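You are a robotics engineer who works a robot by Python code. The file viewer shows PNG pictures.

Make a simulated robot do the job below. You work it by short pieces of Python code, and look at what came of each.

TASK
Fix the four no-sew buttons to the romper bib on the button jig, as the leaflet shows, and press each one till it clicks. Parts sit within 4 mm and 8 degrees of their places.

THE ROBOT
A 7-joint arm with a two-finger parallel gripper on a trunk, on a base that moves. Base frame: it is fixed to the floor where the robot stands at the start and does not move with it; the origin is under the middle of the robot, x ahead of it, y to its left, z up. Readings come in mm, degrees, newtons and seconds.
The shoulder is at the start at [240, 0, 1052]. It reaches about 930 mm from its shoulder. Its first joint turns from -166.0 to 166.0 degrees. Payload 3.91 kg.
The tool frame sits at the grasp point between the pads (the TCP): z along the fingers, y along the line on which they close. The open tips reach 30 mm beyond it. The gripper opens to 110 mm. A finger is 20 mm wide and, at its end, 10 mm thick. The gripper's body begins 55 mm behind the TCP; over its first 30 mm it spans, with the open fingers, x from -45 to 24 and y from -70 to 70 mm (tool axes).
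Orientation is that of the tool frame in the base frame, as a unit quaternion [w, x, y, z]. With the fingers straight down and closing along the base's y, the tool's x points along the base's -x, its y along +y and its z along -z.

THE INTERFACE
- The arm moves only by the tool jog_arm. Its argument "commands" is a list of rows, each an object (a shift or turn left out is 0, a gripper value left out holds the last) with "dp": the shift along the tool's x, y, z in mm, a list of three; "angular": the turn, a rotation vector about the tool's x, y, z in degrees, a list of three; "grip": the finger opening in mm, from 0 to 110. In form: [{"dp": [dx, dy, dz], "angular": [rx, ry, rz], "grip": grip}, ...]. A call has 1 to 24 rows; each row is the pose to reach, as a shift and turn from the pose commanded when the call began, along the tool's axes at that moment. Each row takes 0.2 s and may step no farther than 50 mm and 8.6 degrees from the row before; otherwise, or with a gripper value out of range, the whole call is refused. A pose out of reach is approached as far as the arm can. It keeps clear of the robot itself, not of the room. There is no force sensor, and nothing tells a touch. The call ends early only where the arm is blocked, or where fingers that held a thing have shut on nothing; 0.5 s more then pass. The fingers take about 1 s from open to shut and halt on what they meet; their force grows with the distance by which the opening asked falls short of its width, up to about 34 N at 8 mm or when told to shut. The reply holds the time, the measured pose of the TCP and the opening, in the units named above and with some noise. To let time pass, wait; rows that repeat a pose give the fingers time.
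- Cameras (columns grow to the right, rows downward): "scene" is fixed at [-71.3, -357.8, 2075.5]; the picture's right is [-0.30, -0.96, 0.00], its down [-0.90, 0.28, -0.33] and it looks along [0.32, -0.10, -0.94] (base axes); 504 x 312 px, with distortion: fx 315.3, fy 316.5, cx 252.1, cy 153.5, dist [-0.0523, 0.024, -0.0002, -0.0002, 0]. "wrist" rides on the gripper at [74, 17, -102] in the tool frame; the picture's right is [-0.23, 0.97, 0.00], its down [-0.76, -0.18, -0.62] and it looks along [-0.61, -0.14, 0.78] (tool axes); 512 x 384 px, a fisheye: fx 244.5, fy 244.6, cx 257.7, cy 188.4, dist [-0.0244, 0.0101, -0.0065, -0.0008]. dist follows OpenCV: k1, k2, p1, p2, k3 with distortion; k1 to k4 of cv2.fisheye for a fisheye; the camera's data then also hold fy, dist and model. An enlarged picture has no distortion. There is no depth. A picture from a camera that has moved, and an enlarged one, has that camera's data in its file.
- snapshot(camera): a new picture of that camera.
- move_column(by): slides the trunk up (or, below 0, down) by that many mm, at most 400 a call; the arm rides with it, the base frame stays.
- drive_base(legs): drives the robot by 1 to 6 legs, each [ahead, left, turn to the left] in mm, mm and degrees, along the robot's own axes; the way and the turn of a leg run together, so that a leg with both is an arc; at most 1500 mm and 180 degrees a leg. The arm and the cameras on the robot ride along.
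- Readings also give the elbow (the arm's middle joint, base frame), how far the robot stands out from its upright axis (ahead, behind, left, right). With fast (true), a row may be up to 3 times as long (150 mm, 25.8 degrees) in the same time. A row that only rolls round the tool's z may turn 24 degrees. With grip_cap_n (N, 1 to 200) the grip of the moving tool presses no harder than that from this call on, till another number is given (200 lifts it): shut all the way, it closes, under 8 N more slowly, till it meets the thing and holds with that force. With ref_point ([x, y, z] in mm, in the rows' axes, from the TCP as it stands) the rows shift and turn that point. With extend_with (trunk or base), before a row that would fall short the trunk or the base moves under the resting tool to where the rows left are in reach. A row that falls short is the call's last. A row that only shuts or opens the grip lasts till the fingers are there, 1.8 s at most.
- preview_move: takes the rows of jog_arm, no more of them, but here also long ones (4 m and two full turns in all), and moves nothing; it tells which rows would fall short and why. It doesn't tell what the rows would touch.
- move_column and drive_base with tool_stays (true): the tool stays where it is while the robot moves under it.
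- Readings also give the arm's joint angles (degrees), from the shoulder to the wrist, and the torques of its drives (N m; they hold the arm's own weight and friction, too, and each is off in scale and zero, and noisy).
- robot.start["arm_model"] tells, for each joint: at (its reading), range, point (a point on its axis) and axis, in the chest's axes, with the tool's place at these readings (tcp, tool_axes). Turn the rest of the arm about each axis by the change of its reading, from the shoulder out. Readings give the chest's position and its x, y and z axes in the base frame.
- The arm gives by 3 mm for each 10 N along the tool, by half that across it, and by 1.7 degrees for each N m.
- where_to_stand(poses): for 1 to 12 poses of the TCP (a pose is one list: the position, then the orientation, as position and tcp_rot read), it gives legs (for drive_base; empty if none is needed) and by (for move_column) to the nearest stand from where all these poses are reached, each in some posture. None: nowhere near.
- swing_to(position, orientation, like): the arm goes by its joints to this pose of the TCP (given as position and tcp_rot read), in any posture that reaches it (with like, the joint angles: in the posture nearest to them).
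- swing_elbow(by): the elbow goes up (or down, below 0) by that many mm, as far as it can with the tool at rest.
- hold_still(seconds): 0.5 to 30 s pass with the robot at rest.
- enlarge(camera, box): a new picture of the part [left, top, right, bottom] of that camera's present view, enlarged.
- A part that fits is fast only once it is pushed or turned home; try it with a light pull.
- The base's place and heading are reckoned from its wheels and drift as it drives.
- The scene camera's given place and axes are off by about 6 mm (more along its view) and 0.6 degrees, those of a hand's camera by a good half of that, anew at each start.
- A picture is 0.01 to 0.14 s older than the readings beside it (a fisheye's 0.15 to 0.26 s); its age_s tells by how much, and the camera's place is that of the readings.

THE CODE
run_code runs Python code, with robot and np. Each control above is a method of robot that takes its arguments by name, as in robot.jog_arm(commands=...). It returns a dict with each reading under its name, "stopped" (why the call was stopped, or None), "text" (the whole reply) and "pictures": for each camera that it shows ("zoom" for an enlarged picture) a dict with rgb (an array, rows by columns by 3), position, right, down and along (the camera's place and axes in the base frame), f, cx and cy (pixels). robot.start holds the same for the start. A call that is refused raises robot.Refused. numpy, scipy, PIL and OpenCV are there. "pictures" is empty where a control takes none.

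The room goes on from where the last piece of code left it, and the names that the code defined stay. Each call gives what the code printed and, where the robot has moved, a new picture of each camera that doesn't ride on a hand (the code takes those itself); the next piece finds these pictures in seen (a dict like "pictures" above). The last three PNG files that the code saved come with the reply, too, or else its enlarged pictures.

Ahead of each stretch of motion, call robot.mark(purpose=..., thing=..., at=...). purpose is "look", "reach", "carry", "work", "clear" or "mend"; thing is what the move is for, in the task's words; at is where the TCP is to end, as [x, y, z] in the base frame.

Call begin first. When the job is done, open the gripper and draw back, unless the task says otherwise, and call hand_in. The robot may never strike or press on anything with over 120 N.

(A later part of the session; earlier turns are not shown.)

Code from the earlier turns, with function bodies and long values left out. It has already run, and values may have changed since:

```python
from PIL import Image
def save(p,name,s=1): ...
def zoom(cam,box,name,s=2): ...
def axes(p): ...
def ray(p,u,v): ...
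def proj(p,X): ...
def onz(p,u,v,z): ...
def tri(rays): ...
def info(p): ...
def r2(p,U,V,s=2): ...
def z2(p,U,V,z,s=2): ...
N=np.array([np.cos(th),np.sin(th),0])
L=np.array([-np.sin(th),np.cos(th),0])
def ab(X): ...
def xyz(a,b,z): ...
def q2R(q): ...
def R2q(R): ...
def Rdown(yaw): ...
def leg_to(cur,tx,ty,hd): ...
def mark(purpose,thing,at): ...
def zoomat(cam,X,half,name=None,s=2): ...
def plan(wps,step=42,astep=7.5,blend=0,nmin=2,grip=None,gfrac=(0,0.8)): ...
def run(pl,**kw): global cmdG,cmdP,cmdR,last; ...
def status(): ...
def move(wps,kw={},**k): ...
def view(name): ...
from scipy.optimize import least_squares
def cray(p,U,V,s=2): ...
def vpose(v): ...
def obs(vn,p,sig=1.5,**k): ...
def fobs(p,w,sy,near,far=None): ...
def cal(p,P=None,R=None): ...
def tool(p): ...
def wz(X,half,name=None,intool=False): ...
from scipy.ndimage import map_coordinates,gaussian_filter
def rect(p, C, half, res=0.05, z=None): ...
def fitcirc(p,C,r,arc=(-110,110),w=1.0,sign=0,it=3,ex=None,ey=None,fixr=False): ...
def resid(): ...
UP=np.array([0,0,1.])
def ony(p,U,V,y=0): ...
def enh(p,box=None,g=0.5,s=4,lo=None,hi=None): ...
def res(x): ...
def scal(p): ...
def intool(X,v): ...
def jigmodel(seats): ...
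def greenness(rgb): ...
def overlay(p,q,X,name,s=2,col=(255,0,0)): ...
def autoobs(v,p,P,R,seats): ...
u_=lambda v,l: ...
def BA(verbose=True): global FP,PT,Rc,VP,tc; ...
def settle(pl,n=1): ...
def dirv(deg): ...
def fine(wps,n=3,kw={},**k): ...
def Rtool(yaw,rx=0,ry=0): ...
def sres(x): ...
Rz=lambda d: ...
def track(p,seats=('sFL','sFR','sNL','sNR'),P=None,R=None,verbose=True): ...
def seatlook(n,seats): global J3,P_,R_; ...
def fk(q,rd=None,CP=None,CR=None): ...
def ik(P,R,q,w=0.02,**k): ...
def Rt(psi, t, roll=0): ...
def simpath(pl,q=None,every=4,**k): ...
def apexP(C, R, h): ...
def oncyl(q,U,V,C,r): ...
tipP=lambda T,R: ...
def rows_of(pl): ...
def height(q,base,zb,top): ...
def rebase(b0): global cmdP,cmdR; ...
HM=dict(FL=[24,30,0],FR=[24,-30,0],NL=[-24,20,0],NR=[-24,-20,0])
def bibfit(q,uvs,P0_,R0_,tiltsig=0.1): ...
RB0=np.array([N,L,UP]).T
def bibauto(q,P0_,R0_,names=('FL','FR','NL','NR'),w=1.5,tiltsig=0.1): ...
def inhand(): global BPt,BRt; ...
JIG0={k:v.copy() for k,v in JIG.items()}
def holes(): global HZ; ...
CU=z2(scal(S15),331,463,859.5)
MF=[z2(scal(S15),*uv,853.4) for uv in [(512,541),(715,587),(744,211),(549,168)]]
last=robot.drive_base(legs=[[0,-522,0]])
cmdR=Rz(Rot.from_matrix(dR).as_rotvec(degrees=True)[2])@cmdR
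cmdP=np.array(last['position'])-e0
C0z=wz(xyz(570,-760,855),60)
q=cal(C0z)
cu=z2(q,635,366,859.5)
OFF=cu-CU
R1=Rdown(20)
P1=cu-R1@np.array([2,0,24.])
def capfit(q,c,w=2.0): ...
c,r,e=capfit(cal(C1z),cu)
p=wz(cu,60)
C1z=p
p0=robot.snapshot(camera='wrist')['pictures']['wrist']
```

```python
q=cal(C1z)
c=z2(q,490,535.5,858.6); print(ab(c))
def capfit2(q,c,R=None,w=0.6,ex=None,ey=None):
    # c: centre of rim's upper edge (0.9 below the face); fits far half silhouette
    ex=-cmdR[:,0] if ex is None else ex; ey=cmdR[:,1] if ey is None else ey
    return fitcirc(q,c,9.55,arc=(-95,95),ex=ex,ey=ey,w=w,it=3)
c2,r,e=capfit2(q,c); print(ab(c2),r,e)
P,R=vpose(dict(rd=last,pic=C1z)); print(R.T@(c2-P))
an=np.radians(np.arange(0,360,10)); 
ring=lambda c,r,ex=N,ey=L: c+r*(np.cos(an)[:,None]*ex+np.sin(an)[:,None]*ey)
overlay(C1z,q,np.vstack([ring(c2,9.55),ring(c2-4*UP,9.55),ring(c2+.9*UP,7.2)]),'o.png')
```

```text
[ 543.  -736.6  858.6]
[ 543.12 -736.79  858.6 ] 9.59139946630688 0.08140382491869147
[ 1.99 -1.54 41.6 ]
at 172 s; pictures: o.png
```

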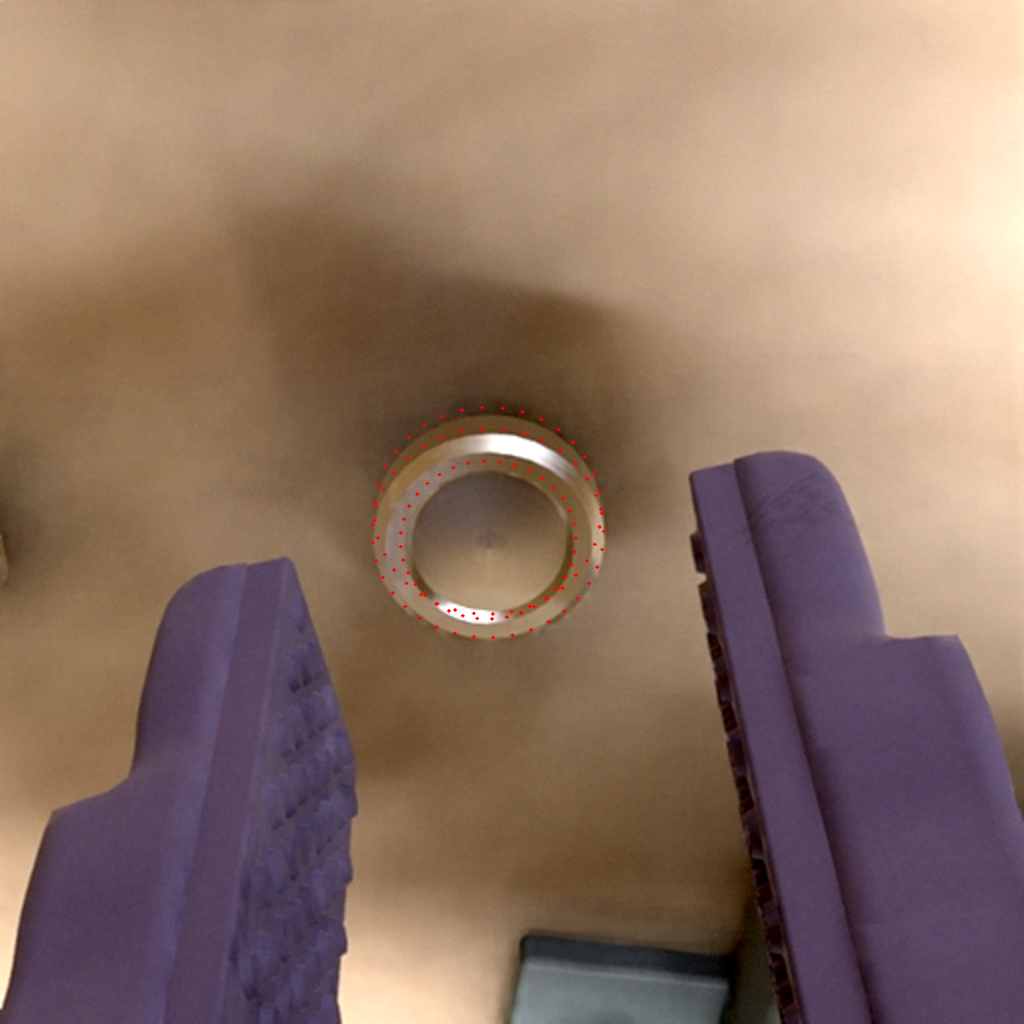

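```python
P1=cmdP+cmdR@np.array([1.0,-1.5,16.3])
pl=settle(plan([(P1,cmdR)],step=14),1)+[(P1,cmdR,16.0)]
run(settle(pl,2))
p=wz([1,0,25],50,intool=True); enh(p,s=2,g=.7).save('G1.png'); G1=p
```

```text
t 173.5 cmd [ 545.11 -736.19  883.2 ] meas-cmd [ 0.17 -0.28  1.2 ] rot [ 0.22 -0.14  0.11] grip 18.7 q [-10.5, 104.4, 93.4, 116.1, 78.6, 80.7, 55.1] tq [-1.56, 14.28, -7.95, -1.01, 0.02, -0.13, -0.1] col [-567.0, 115.0]
at 174 s; pictures: scene, G1.png
```

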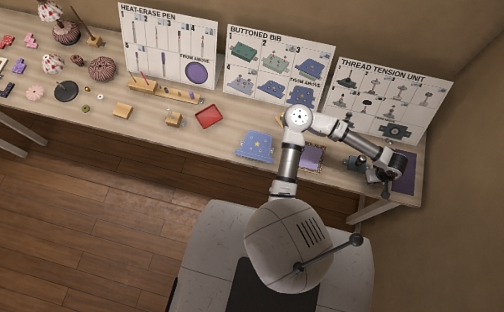

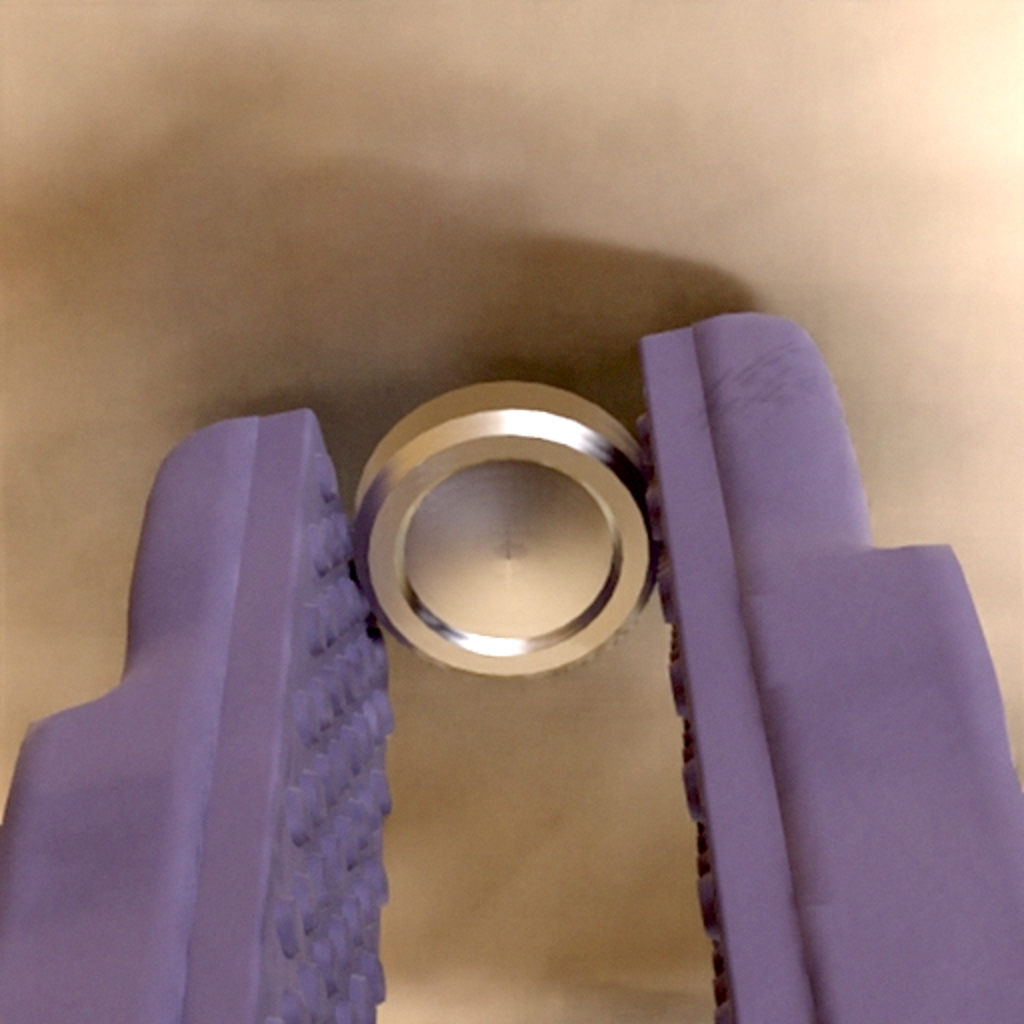

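```python
q=tool(G1); ex=np.array([1.,0,0]); ey=np.array([0,1.,0])
zt=24.9
c0=z2(q,509,545,zt); print(c0)
for nm,r,dz,arc in [('A',8.6,0,(-80,80)),('B',9.55,.9,(-60,60)),('Bfar',9.55,.9,(100,260)),('C',9.55,4.2,(-60,60)),('D',7.15,0,(-180,180)),('E',6.6,.7,(100,260))]:
    print(nm,fitcirc(q,c0+[0,0,dz],r,arc=arc,ex=ex,ey=ey,w=.35,it=2,fixr=(nm!='D')))
rg=lambda c,r,a0=0,a1=360: np.array([c+r*(np.cos(t)*ex+np.sin(t)*ey) for t in np.radians(np.arange(a0,a1,8))])
overlay(G1,q,np.vstack([rg(c0,8.6),rg(c0+[0,0,.9],9.55),rg(c0+[0,0,4.2],9.55,-80,80),rg(c0,7.15)]),'o.png')
Image.open('o.png').crop((330,350,700,720)).resize((1110,1110),Image.BICUBIC).save('o.png')
```

```text
[ 0.49  0.12 24.9 ]
A (array([ 0.27,  0.12, 24.9 ]), np.float64(8.599970786701755), 0.24052405901979235)
B (array([ 0.76, -0.19, 25.8 ]), np.float64(9.5500088709208), 0.22678082156834556)
Bfar (array([-0.03,  0.08, 25.8 ]), np.float64(9.549978810182399), 0.11354496060427621)
C (array([-0.13, -0.1 , 29.1 ]), np.float64(9.549993123853927), 0.011366781875063126)
D (array([ 0.85,  0.39, 24.9 ]), np.float64(7.1933159962574535), 0.15492188843042687)
E (array([-0.17, -0.1 , 25.6 ]), np.float64(6.599977575715361), 0.03856985501000221)
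at 174 s; pictures: o.png
```

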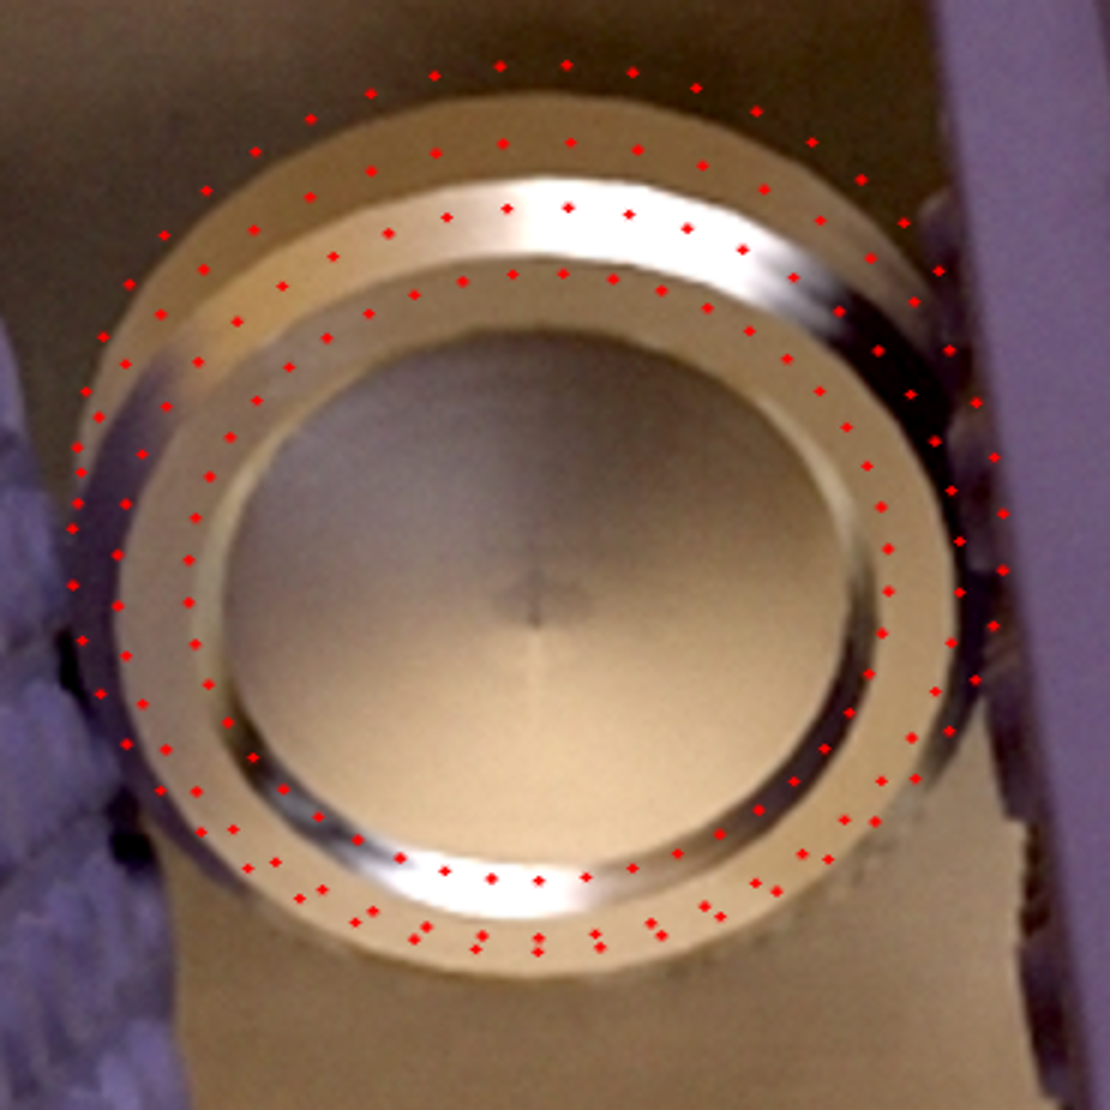

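```python
c0=np.array([-0.4,-0.1,zt])
for nm,r,dz,arc in [('A',8.45,0,(-180,180)),('D',6.95,0,(-180,180))]:
    print(nm,fitcirc(q,c0+[0,0,dz],r,arc=arc,ex=ex,ey=ey,w=.35,it=2))
CM={'A':[8.4,0,(-180,180)],'D':[6.95,0,(-180,180)],'B':[9.55,.9,(-65,65)],'C':[9.55,4.8,(-60,60)],'E':[6.4,.7,(95,265)]}
def basis(n,ex0):
    n=n/np.linalg.norm(n); e1=ex0-n*(ex0@n); e1/=np.linalg.norm(e1); return e1,np.cross(n,e1),n
def capedges(q,c,n,w):
    g=gaussian_filter(q['rgb'].astype(float),(0.7,0.7,0)); e1,e2,n=basis(n,np.array(q['position'])-c); out=[]
    for nm,(r,dz,arc) in CM.items():
        an=np.radians(np.arange(arc[0],arc[1],3.)); D=np.cos(an)[:,None]*e1+np.sin(an)[:,None]*e2
        t=np.linspace(-w,w,61); X=c-dz*n+D[:,None]*(r+t)[None,:,None]; uv=proj(q,X.reshape(-1,3))
        I=np.stack([map_coordinates(g[...,k],[uv[:,1],uv[:,0]],order=3,mode='nearest').reshape(len(an),-1) for k in range(3)],-1)
        G=np.linalg.norm(np.gradient(I,axis=1),axis=2)/(t[1]-t[0]); k=G.argmax(1); uv=uv.reshape(len(an),-1,2)
        for i in range(len(an)):
            if 1<k[i]<59 and G[i,k[i]]>50: out.append((nm,uv[i,k[i]]))
    return out
def cap5(q,c,n,tiltsig=100,zfix=None,w=0.5,it=3,radii=False,pr=True):
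    c=np.array(c,float); n0=np.array(n,float)/np.linalg.norm(n); n=n0.copy(); o=np.array(q['position'],float); cz=c@n0
    for k in range(it):
        E=capedges(q,c,n,w); d=np.array([ray(q,*uv)[1] for _,uv in E]); idx=np.array([list(CM).index(nm) for nm,_ in E])
        r0=np.array([v[0] for v in CM.values()]); z0=np.array([v[1] for v in CM.values()],float); e1,e2,_=basis(n0,o-c)
        def un(x):
            nn=n0+np.radians(x[3])*e1+np.radians(x[4])*e2; nn/=np.linalg.norm(nn); r=r0.copy(); z=z0.copy()
            if radii: r[0]+=x[5]; r[1]+=x[6]; z[2]+=x[7]; z[3]+=x[8]; r[4]+=x[9]; z[4]+=x[10]; r[2:4]+=x[11]
            return x[:3],nn,r,z
        def res(x):
            cc,nn,r,z=un(x); C=cc-z[idx,None]*nn; s=((C-o)@nn)/(d@nn); X=o+s[:,None]*d
            return np.linalg.norm(X-C,axis=1)-r[idx]
        def rob(x):
            e=res(x); e=np.sign(e)*.06*np.sqrt(np.log1p((e/.06)**2))
            return np.r_[e/.06,x[3:5]/tiltsig*3,0 if zfix is None else (x[:3]@n0-cz)/zfix*3]
        s=least_squares(rob,np.r_[c,np.degrees(n@e1/(n@n0)),np.degrees(n@e2/(n@n0)),np.zeros(7 if radii else 0)]); c,n,r,z=un(s.x); w=max(.3,w*.7)
    if pr: print('cap',c.round(2),'n',n.round(3),'tilt',s.x[3:5].round(1),'pts',len(E),'med',np.median(abs(res(s.x))).round(3))
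    if radii: return c,n,r,z
    return c,n
c,n,r,z=cap5(q,c0,[0,0,-1],tiltsig=.05,zfix=.01,radii=True); print(r,z)
def capov(p,q,c,n,name='o.png',half=200):
    e1,e2,n=basis(np.array(n,float),np.array(q['position'])-c)
    X=np.array([c-dz*n+r*(np.cos(t)*e1+np.sin(t)*e2) for r,dz,arc in CM.values() for t in np.radians(np.arange(arc[0],arc[1],10))])
    overlay(p,q,X,name); u,v=proj(q,c)[0]*2
    Image.open(name).crop((int(u-half),int(v-half),int(u+half),int(v+half))).resize((900,900),Image.BICUBIC).save(name)
for k,nm in enumerate(CM): CM[nm][0]=r[k]; CM[nm][1]=z[k]
c,n=cap5(q,c,n); capov(G1,q,c,n)
```

```text
A (array([-0.45, -0.14, 24.9 ]), np.float64(8.577026801845154), 0.012621555759338321)
D (array([-0.53, -0.14, 24.9 ]), np.float64(6.95430321752613), 0.056727073821878804)
cap [-0.47 -0.15 24.9 ] n [-0. -0. -1.] tilt [-0.  0.] pts 350 med 0.016
[8.58 7.   9.59 9.59 6.46] [0.   0.   1.11 4.78 0.9 ]
cap [-0.41 -0.14 24.8 ] n [-0. -0. -1.] tilt [-0.2  0.2] pts 356 med 0.019
at 174 s; pictures: o.png
```

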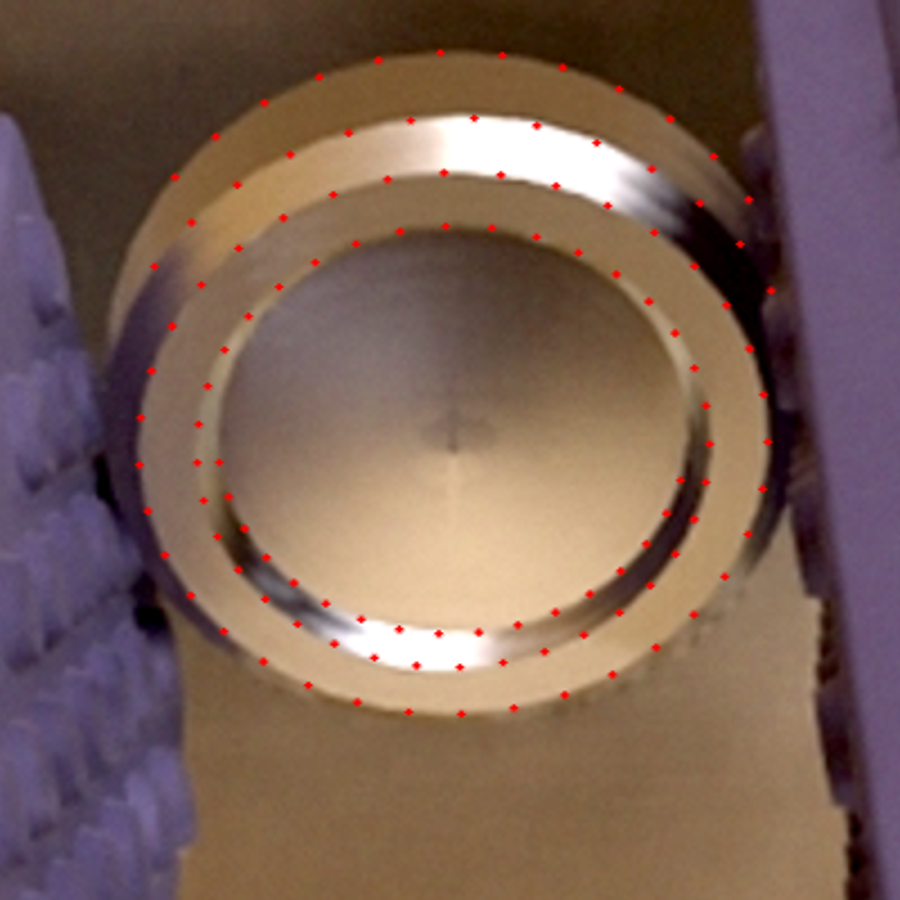

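```python
CT1=np.array([-0.47,-0.15,24.9])
print(JIG0.keys(), ab(OFF))
JIG={k:v+OFF for k,v in JIG0.items()}
R=Rdown(0)
def over(post,zb,R,ct): return np.r_[post[:2],zb]-R@(ct+[0,0,10])
Pt=over(JIG['sFL'],872.3,R,CT1); Ph=over(JIG['sFL'],898,R,CT1)
mark('carry','first button cap',Pt)
pl=plan([(cmdP+45*UP,cmdR),(xyz(548,-680,985),Rdown(17)),(xyz(600,-290,965),Rdown(2)),(Ph,R)],blend=25)
simpath(pl)
run(settle(pl,2))
p=wz(xyz(592,-240,872),75); enh(p,s=2,g=.7).save('H1.png'); H1=p
```

```text
dict_keys(['sFL', 'sFR', 'sNL', 'sNR', 'jFL', 'jFR', 'jNL', 'jNR']) [-4.05 -2.28  0.  ]
0 [-11. 105.  92. 116.  77.  82.  56.] 0.0 elbow [ 601. -381. 1144.]
4 [-28. 109.  78. 123.  68.  90.  66.] 0.0 elbow [ 570. -286. 1174.]
8 [-55. 101.  71. 132.  70.  96.  89.] 0.0 elbow [ 486. -143. 1130.]
12 [-77.  93.  70. 130.  75. 103. 121.] 0.0 elbow [ 368.  -67. 1081.]
16 [-88.  88.  75. 122.  84. 104. 145.] 0.0 elbow [ 304.  -50. 1047.]
t 177.4 cmd [ 607.44 -223.53  932.9 ] meas-cmd [-1.37 -1.86  1.  ] rot [ 0.32 -0.56 -0.18] grip 18.7 q [-89.8, 94.6, 78.4, 122.7, 79.9, 96.7, 145.2] tq [-0.77, 14.39, -8.12, 0.13, 0.11, -0.11, -0.09] col [-567.0, 115.0]
at 177 s; pictures: scene, H1.png
```

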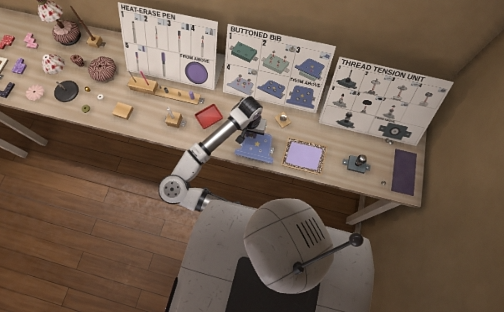

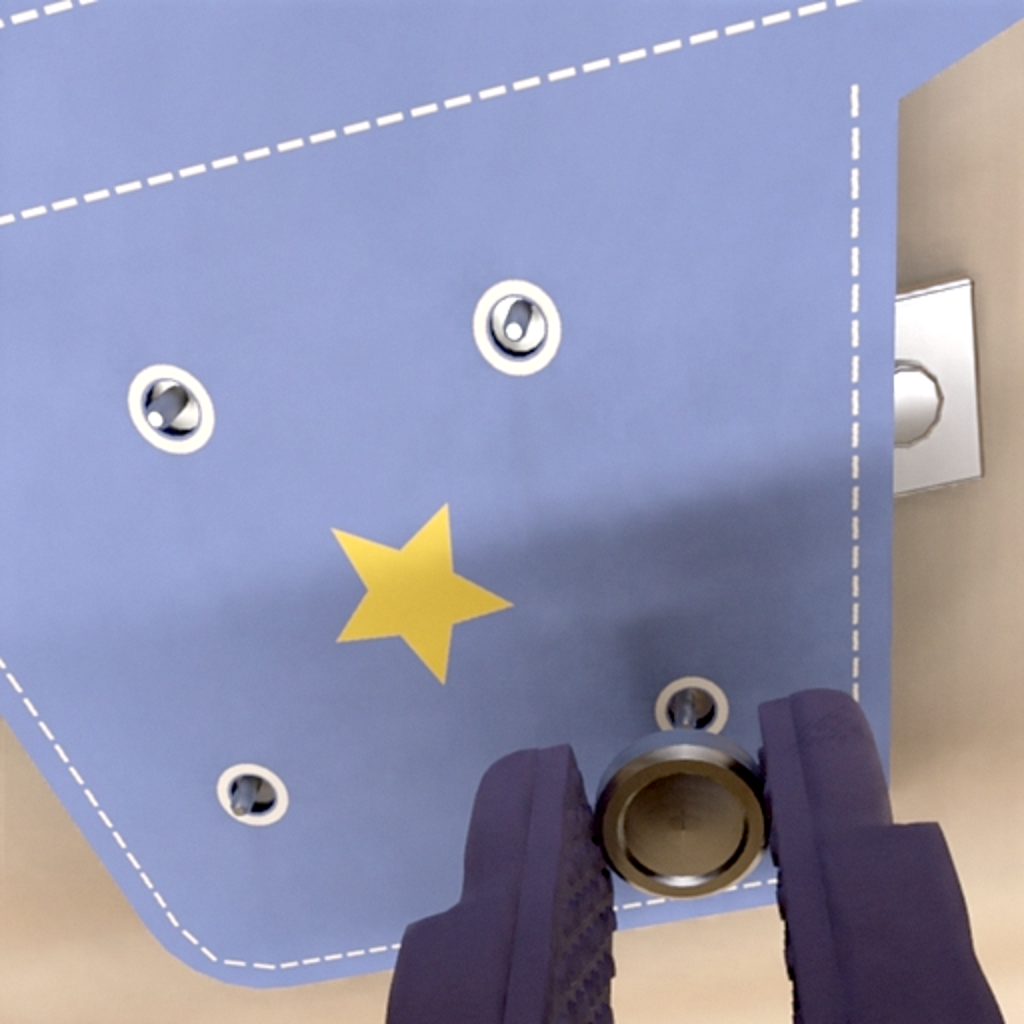

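```python
q=cal(H1); Pv,Rv=vpose(dict(rd=last,pic=H1))
B0=np.mean([JIG[k] for k in('sFL','sFR','sNL','sNR')],0); B0[2]=872.3
Pb,Rb=bibfit(q,dict(FL=(691,708),FR=(252,795),NL=(517,327),NR=(171,409)),B0,RB0,0.3)
Pb,Rb=bibauto(q,Pb,Rb,w=.8,tiltsig=.3)
for nme in HM: print(nme,ab(Pb+Rb@np.array(HM[nme],float)))
E=Pb+Rb@np.array(HM['FL'],float)
p=wz(E+3*UP,22); enh(p,s=2,g=.7).save('H1a.png'); H1a=p
p=wz(Pb+Rb@np.array(HM['FR'],float)+3*UP,22); enh(p,s=2,g=.7).save('H1b.png'); H1b=p
p=wz(Pb+Rb@np.array([-24,0,3.]),40); enh(p,s=2,g=.7).save('H1c.png'); H1c=p
p=wz([0,0,25],45,intool=True); cap5(tool(p),CT1,[0,0,-1],tiltsig=3)
print('eyelet in tool',Rv.T@(E-Pv), 'shank bottom',ab(Pv+Rv@(CT1+[0,0,10])))
```

```text
bib [ 586.5  -254.34  873.2 ] yaw -1.01 pitch,roll [ 0.29 -0.55] res 2.07
bib [ 586.57 -254.36  873.34] yaw -1.02 pitch,roll [ 0.35 -0.21] res 0.83
FL [ 611.1  -224.8   873.37]
FR [ 610.02 -284.79  873.6 ]
NL [ 562.93 -233.94  873.11]
NR [ 562.21 -273.93  873.26]
cap [-0.56 -0.2  25.  ] n [-0.01 -0.   -1.  ] tilt [-0.3  0. ] pts 339 med 0.02
eyelet in tool [-4.21  0.83 60.07] shank bottom [ 607.13 -225.65  898.51]
at 177 s; pictures: H1a.png, H1b.png, H1c.png
```

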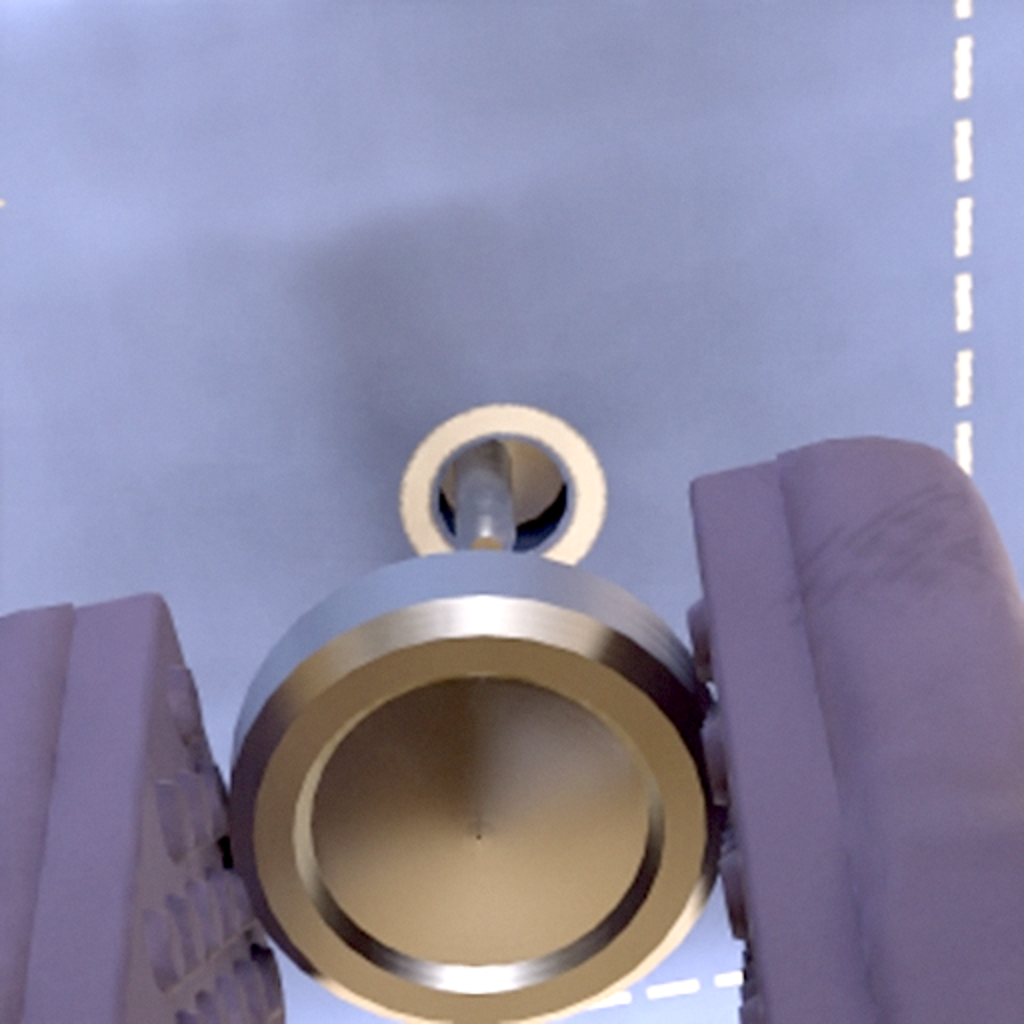

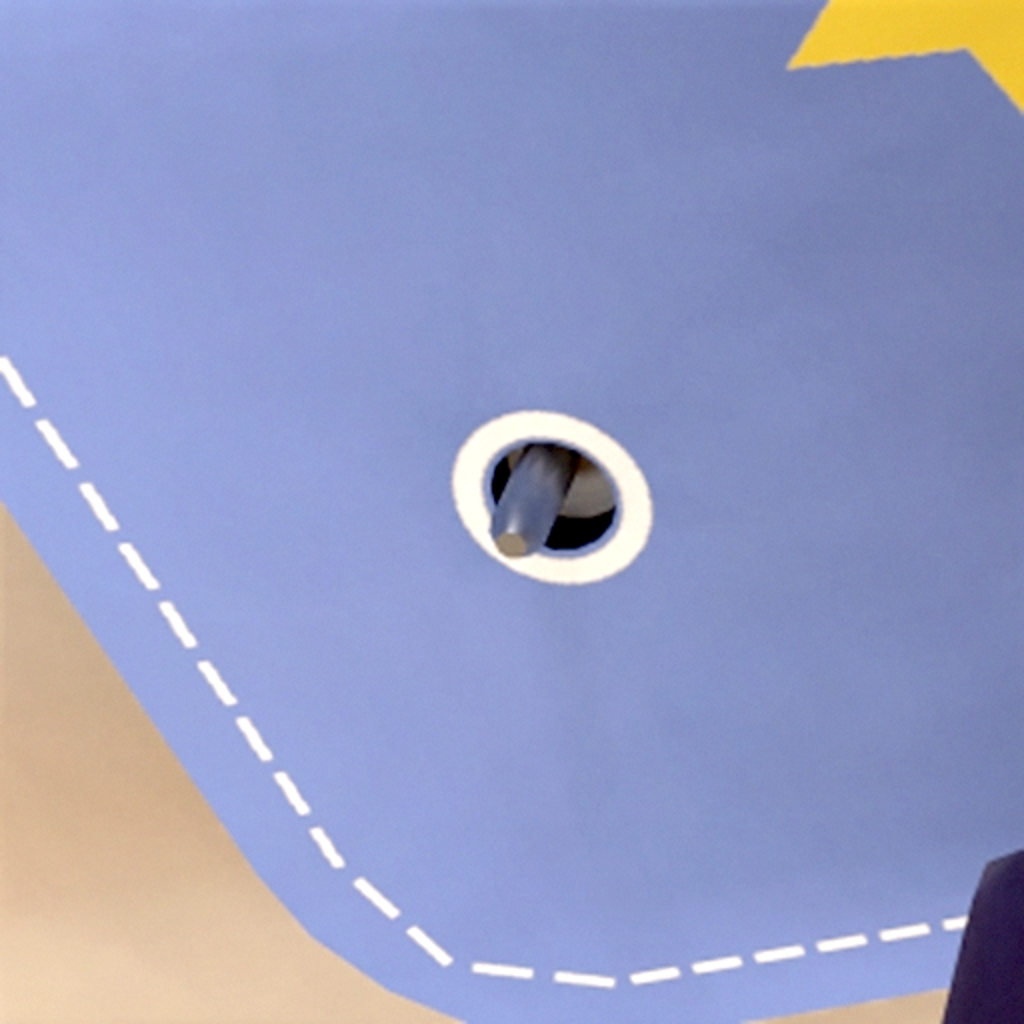

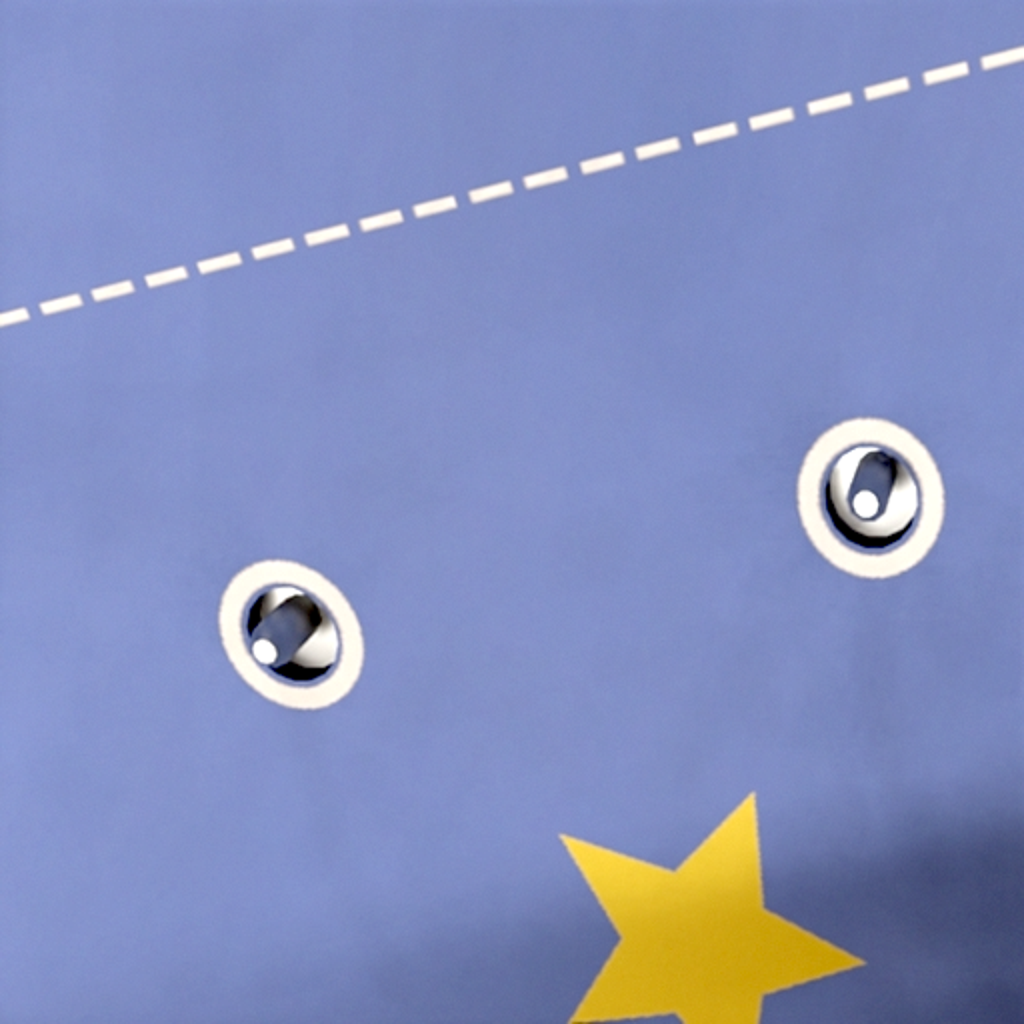

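```python
PO={}
for h in (5.5,6,6.5,7):
  out=[]
  for nme,pp,uv in [('FL',H1a,(487,551)),('FR',H1b,(511,544)),('NL',H1c,(865,503)),('NR',H1c,(265,651))]:
    qq=cal(pp); Ee=Pb+Rb@np.array(HM[nme],float)
    C,r,e=fitcirc(qq,Ee,4.9,arc=(60,300) if nme=='FL' else (-180,180),sign=-1,w=.8,it=4)
    T=z2(qq,*uv,C[2]+h); out.append((nme,ab(T-C)[:2].round(2).tolist(),ab(C-Ee)[:2].round(2).tolist()))
    if h==6: PO[nme]=Rb.T@(T-C)
  print(h,out)
```

```text
5.5 [('FL', [-0.48, -0.74], [0.11, 0.03]), ('FR', [-0.89, -0.33], [0.06, 0.05]), ('NL', [-0.97, 0.37], [0.05, 0.01]), ('NR', [-0.59, 0.07], [0.05, 0.02])]
6 [('FL', [-0.73, -0.69], [0.11, 0.03]), ('FR', [-1.14, -0.09], [0.06, 0.05]), ('NL', [-1.07, 0.44], [0.05, 0.01]), ('NR', [-0.68, 0.28], [0.05, 0.02])]
6.5 [('FL', [-0.99, -0.65], [0.11, 0.03]), ('FR', [-1.4, 0.15], [0.06, 0.05]), ('NL', [-1.17, 0.51], [0.05, 0.01]), ('NR', [-0.78, 0.48], [0.05, 0.02])]
7 [('FL', [-1.25, -0.6], [0.11, 0.03]), ('FR', [-1.65, 0.39], [0.06, 0.05]), ('NL', [-1.27, 0.59], [0.05, 0.01]), ('NR', [-0.88, 0.68], [0.05, 0.02])]
at 177 s; pictures: none, as the robot has not moved
```

```python
BIB=[Pb,Rb]
def meas(post,ct,names=None,name='M.png',w=1.2,cap=True):
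    # measures bib and held cap; returns (post tip - shank bottom) in base axes
    global LM
    Pb,Rb=BIB
    Xc=np.mean([Pb+Rb@np.array(HM[k],float) for k in names],0)
    p=wz(Xc,85); enh(p,s=2,g=.7).save(name); q=cal(p); Pv,Rv=vpose(dict(rd=last,pic=p)); LM=(p,q,Pv,Rv)
    Pb,Rb=bibauto(q,Pb,Rb,names,w=w,tiltsig=.15)
    p2=wz([0,0,25],45,intool=True); ct,nn=cap5(tool(p2),ct,[0,0,-1],tiltsig=5)
    T=Pb+Rb@(np.array(HM[post],float)+PO[post]); S=Pv+Rv@(ct-10*nn)
    print('tip',ab(T),'shank',ab(S),'diff',ab(T-S)); return T-S,ct
T=Pb+Rb@(np.array(HM['FL'],float)+PO['FL'])+xyz(.1,0,0); S=Pv+Rv@(CT1+[0,0,10])
fine([(cmdP+(T-S)+3.0*UP,cmdR)],step=12,grip=10,gfrac=(0,1),n=2)
d,ct=meas('FL',CT1,('FR','NL','NR'))
```

```text
t 178.7 cmd [ 610.77 -223.36  916.76] meas-cmd [-1.42 -1.67  0.04] rot [ 0.21 -0.53 -0.18] grip 17.8 q [-89.6, 93.5, 80.6, 122.8, 82.1, 95.4, 145.2] tq [-1.23, 13.19, -7.7, -0.05, -0.04, -0.1, -0.06] col [-567.0, 115.0]
bib [ 586.52 -254.85  872.12] yaw -1.01 pitch,roll [ 0.28 -0.19] res 0.62
cap [-0.55 -0.18 25.  ] n [-0. -0. -1.] tilt [-0.2  0. ] pts 330 med 0.021
tip [ 610.32 -225.97  878.14] shank [ 610.7  -225.42  881.61] diff [-0.38 -0.55 -3.47]
at 179 s; pictures: scene, M.png
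```

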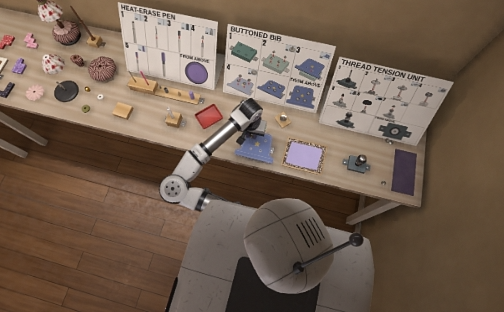

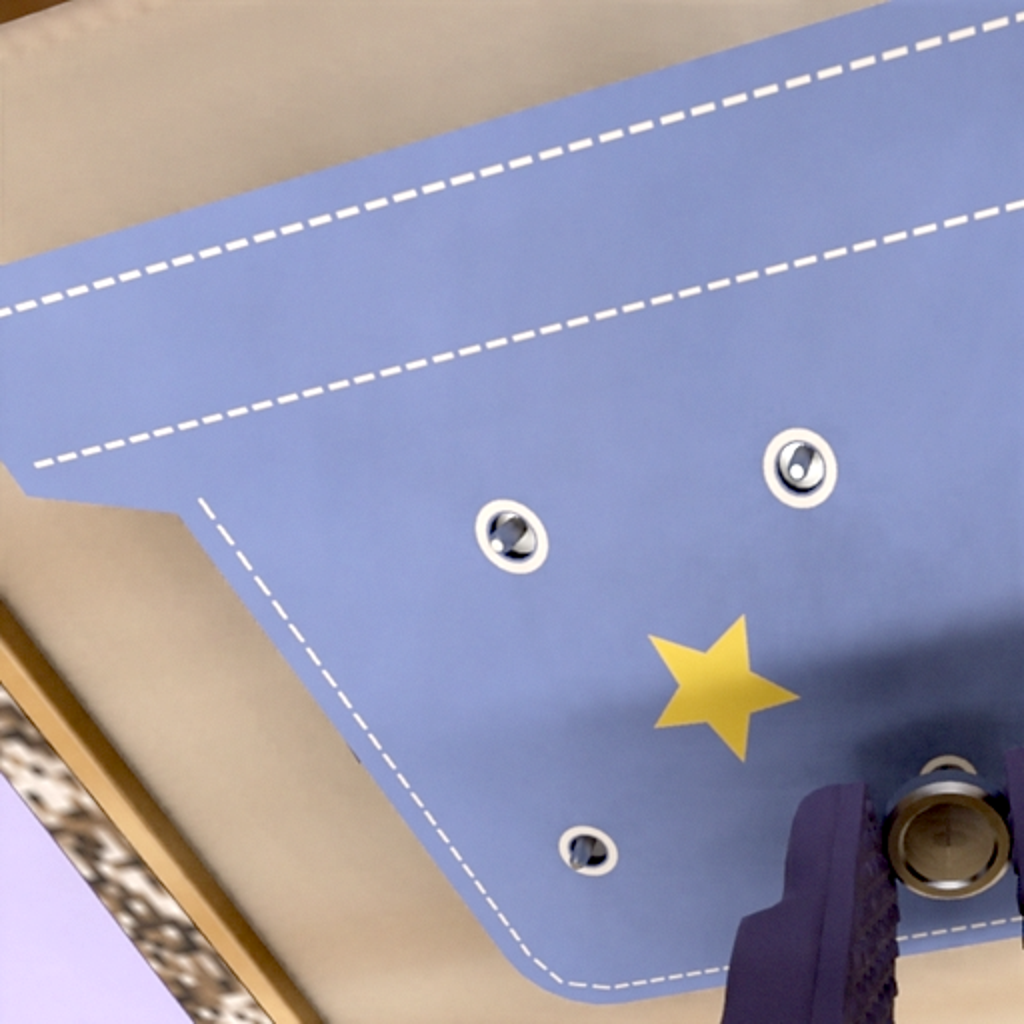

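```python
Ps=cmdP+xyz(-.3,-.5,-9.5)
mark('work','first button cap',Ps)
fine([(Ps,cmdR)],step=4,n=2)
d,ct=meas('FL',ct,('FR','NL','NR'))
```

```text
t 180.2 cmd [ 610.47 -223.86  907.26] meas-cmd [-0.34 -0.34  0.14] rot [ 0.18 -0.64 -0.18] grip 17.8 q [-89.7, 92.8, 81.7, 123.1, 83.2, 94.8, 145.3] tq [-0.99, 13.89, -6.92, 0.12, -0.15, 0.07, -0.1] col [-567.0, 115.0]
bib [ 586.64 -253.4   872.75] yaw -0.43 pitch,roll [ 0.28 -0.19] res 0.6
cap [-0.53 -0.18 24.96] n [-0. -0. -1.] tilt [-0.2  0.1] pts 331 med 0.019
tip [ 610.14 -224.28  878.77] shank [ 610.4  -223.92  872.52] diff [-0.26 -0.36  6.25]
at 180 s; pictures: scene, M.png
```

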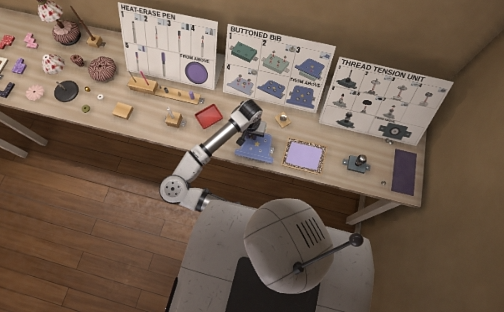

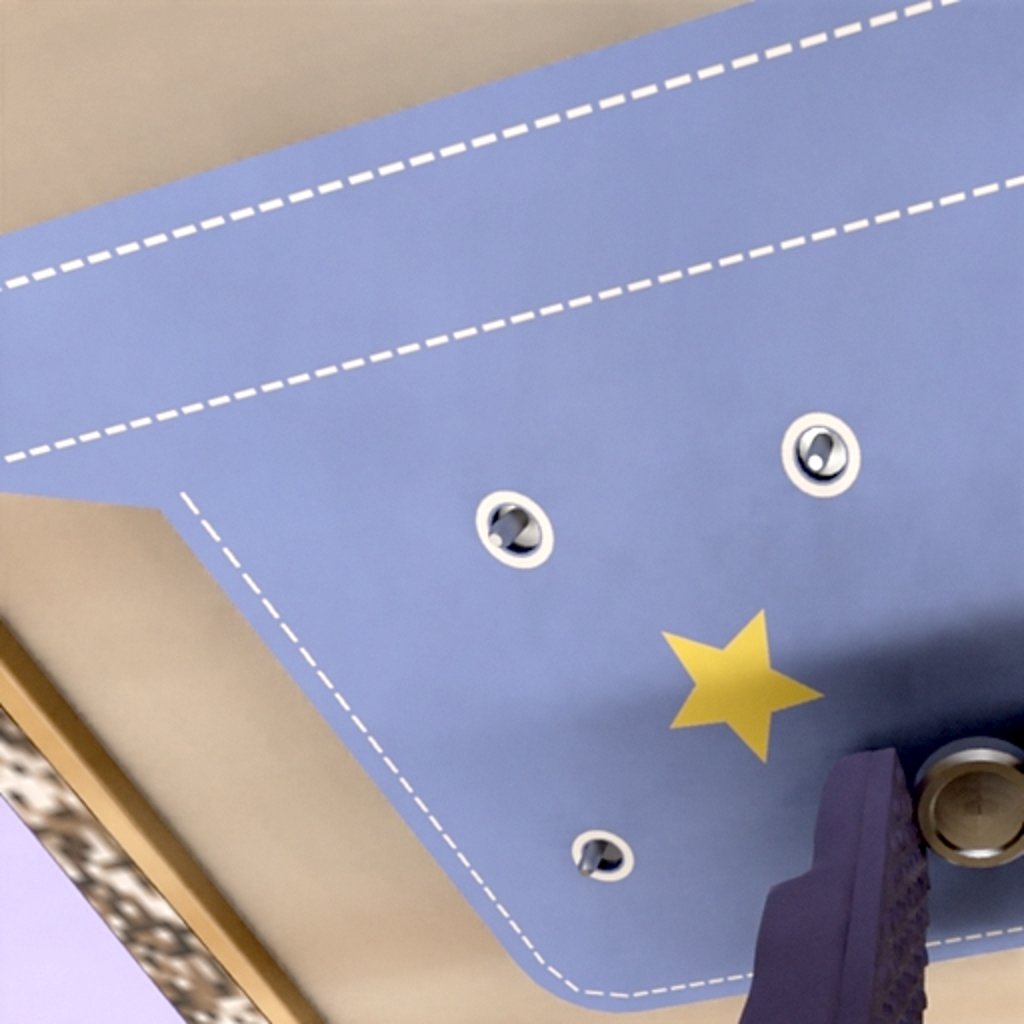

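```python
Ps=cmdP.copy()
fine([(Ps-9*UP,cmdR)],step=4,n=1)
d,ct=meas('FL',ct,('FR','NL','NR'))
print(last['text'])
```

```text
t 181.5 cmd [ 610.47 -223.86  898.26] meas-cmd [ 0.01 -0.14  6.14] rot [ 0.23 -0.9  -0.29] grip 18.2 q [-89.7, 92.6, 82.1, 123.2, 83.8, 94.5, 145.2] tq [-1.32, 10.22, -2.29, 0.45, 0.06, 0.08, -0.04] col [-567.0, 115.0]
bib [ 587.26 -254.    871.95] yaw -0.48 pitch,roll [ 0.3 -0.2] res 0.42
cap [-2.16 -0.7  27.26] n [-0.08  0.05 -1.  ] tilt [-3.8 -3.8] pts 216 med 0.049
tip [ 610.79 -224.91  877.97] shank [ 612.28 -225.79  867.13] diff [-1.49  0.88 10.85]
clock: 181.5
position: [405.7, -508.2, 904.4]
tcp_rot: [0.007, 0.267, 0.964, -0.004]
grip_width: 18.2
joint angles: [-89.7, 92.6, 82.1, 123.2, 83.8, 94.5, 145.2]
joint torques: [-1.32, 10.22, -2.29, 0.45, 0.06, 0.08, -0.04]
elbow: [223.7, -194.5, 1074.0]
joints allow a turn about the tool's z of: [20.0, -310.0]
trunk travel left (down, up): [-567.0, 115.0]
robot x, y, heading: [-204.6, -353.5, -32.2]
stands out: [644.0, 340.0, 426.0, 340.0]
chest position: [-82.0, -426.9, 1051.8]
chest axes: [[0.8488, -0.5287, 0.001], [0.5287, 0.8488, 0.0004], [-0.0011, 0.0002, 1.0]]
at 182 s; pictures: scene, M.png
```

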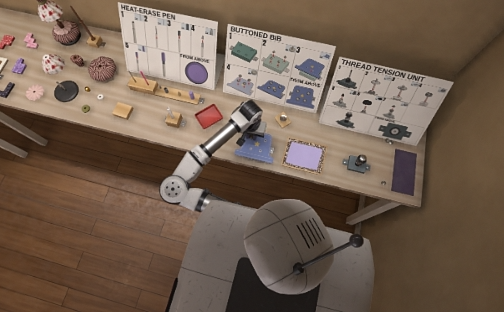

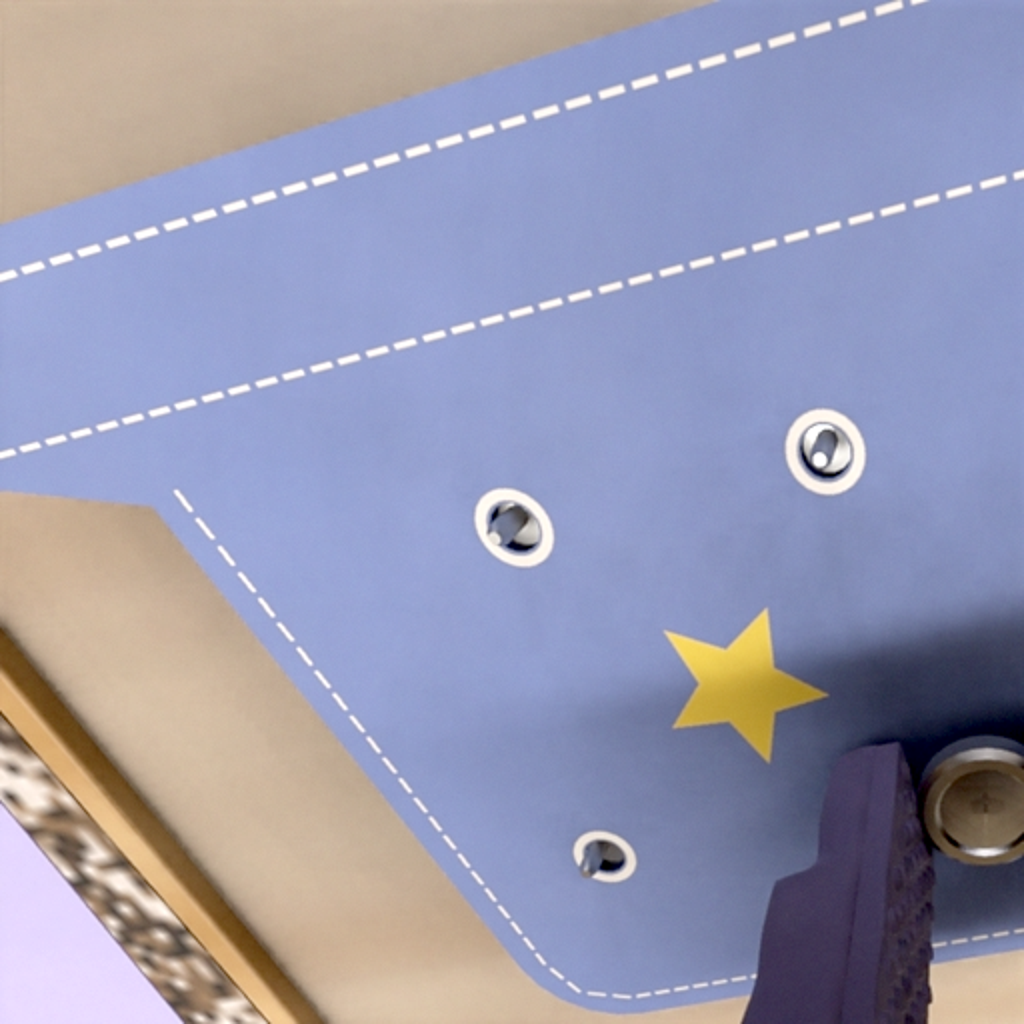

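```python
def capscore(q,c,n):
    g=q.get('_g')
    if g is None:
        a=gaussian_filter(q['rgb'].astype(float),(1.0,1.0,0)); g=np.sqrt(np.sqrt((np.gradient(a,axis=0)**2+np.gradient(a,axis=1)**2).sum(2))); q['_g']=g
    e1,e2,n=basis(np.array(n,float),np.array(q['position'])-c); X=[]
    for r,dz,arc in CM.values():
        t=np.radians(np.arange(arc[0],arc[1],6.))[:,None]; X.append(c-dz*n+r*(np.cos(t)*e1+np.sin(t)*e2))
    uv=proj(q,np.vstack(X)); return map_coordinates(g,[uv[:,1],uv[:,0]],order=1,mode='nearest').mean()
def capfind(q,c,n,rng=2.5,drng=3,tiltsig=5,zfix=None,pr=True):
    c=np.array(c,float); v=c-np.array(q['position']); e1,e2,v=basis(v,np.array(q['right'],float))
    g=np.arange(-rng,rng+.01,.25); best=max(((capscore(q,c+a*e1+b*e2+d*v,n),a,b,d) for a in g for b in g for d in (-drng,0,drng)))
    c1=c+best[1]*e1+best[2]*e2+best[3]*v
    if zfix is not None: n=np.array(n,float); c1=c1+v*((c-c1)@n)/(v@n)
    return cap5(q,c1,n,tiltsig=tiltsig,zfix=zfix,pr=pr)
p2=wz([0,0,25],45,intool=True); q2=tool(p2); ct,nn=capfind(q2,CT1,[0,0,-1]); capov(p2,q2,ct,nn,half=300)
_,_,Pv,Rv=LM; print(ab(Pv+Rv@ct))
```

```text
cap [-0.59 -0.18 23.8 ] n [-0.01 -0.   -1.  ] tilt [-0.8 -0. ] pts 332 med 0.019
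[ 611.28 -224.69  880.53]
at 182 s; pictures: o.png
```

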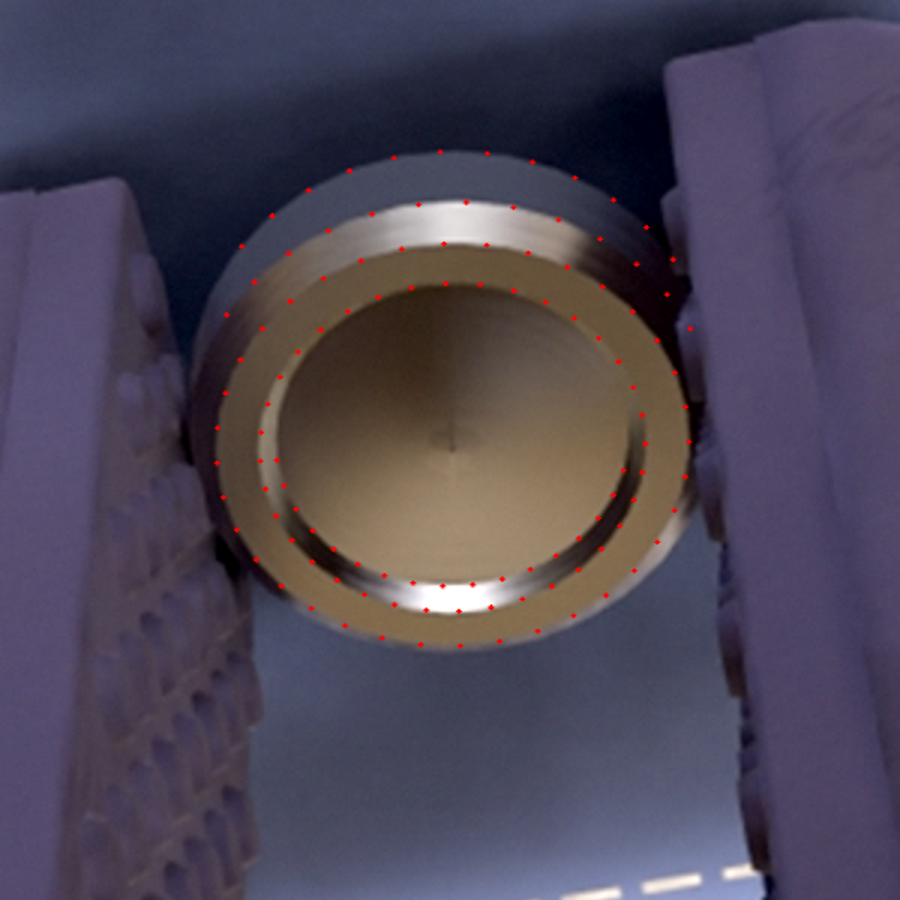

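```python
def bibpic(name=None):
    p=robot.enlarge(camera='wrist',box=[225,55,365,195])['pictures']['zoom']
    if name: enh(p,s=2,g=.7).save(name)
    return p
Qa=bibpic('Qa.png')
Pp=cmdP.copy(); Pp[2]=908.2
fine([(Pp,cmdR)],step=5,n=2)
Qb=bibpic('Qb.png')
def meas(post,ct,names=None,name='M.png',w=1.2,tiltsig=.15):
    global LM
    Pb,Rb=BIB
    Xc=np.mean([Pb+Rb@np.array(HM[k],float) for k in names],0)
    p=wz(Xc,85); enh(p,s=2,g=.7).save(name); q=cal(p); Pv,Rv=vpose(dict(rd=last,pic=p)); LM=(p,q,Pv,Rv)
    Pb,Rb=bibauto(q,Pb,Rb,names,w=w,tiltsig=tiltsig)
    p2=wz([0,0,25],45,intool=True); ct,nn=capfind(tool(p2),ct,[0,0,-1],rng=1.5)
    T=Pb+Rb@(np.array(HM[post],float)+PO[post]); S=Pv+Rv@(ct-10*nn)
    print('tip',ab(T),'shank',ab(S),'diff',ab(T-S)); return T-S,ct
d,ct=meas('FL',ct,('FR','NL','NR'))
```

```text
t 182.8 cmd [ 610.47 -223.86  908.2 ] meas-cmd [-0.41 -0.04 -1.1 ] rot [ 0.24 -0.42 -0.29] grip 17.8 q [-89.7, 92.9, 81.7, 123.0, 83.1, 94.8, 145.3] tq [-1.22, 13.81, -7.82, 0.13, 0.06, -0.1, -0.12] col [-567.0, 115.0]
bib [ 586.05 -253.62  874.42] yaw -0.56 pitch,roll [ 0.82 -0.31] res 3.4
cap [-0.61 -0.18 22.99] n [-0.01 -0.   -1.  ] tilt [-0.8 -0.1] pts 331 med 0.019
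tip [ 609.56 -224.54  880.6 ] shank [ 610.39 -224.58  873.58] diff [-0.82  0.05  7.02]
at 183 s; pictures: scene, Qa.png, Qb.png, M.png
```

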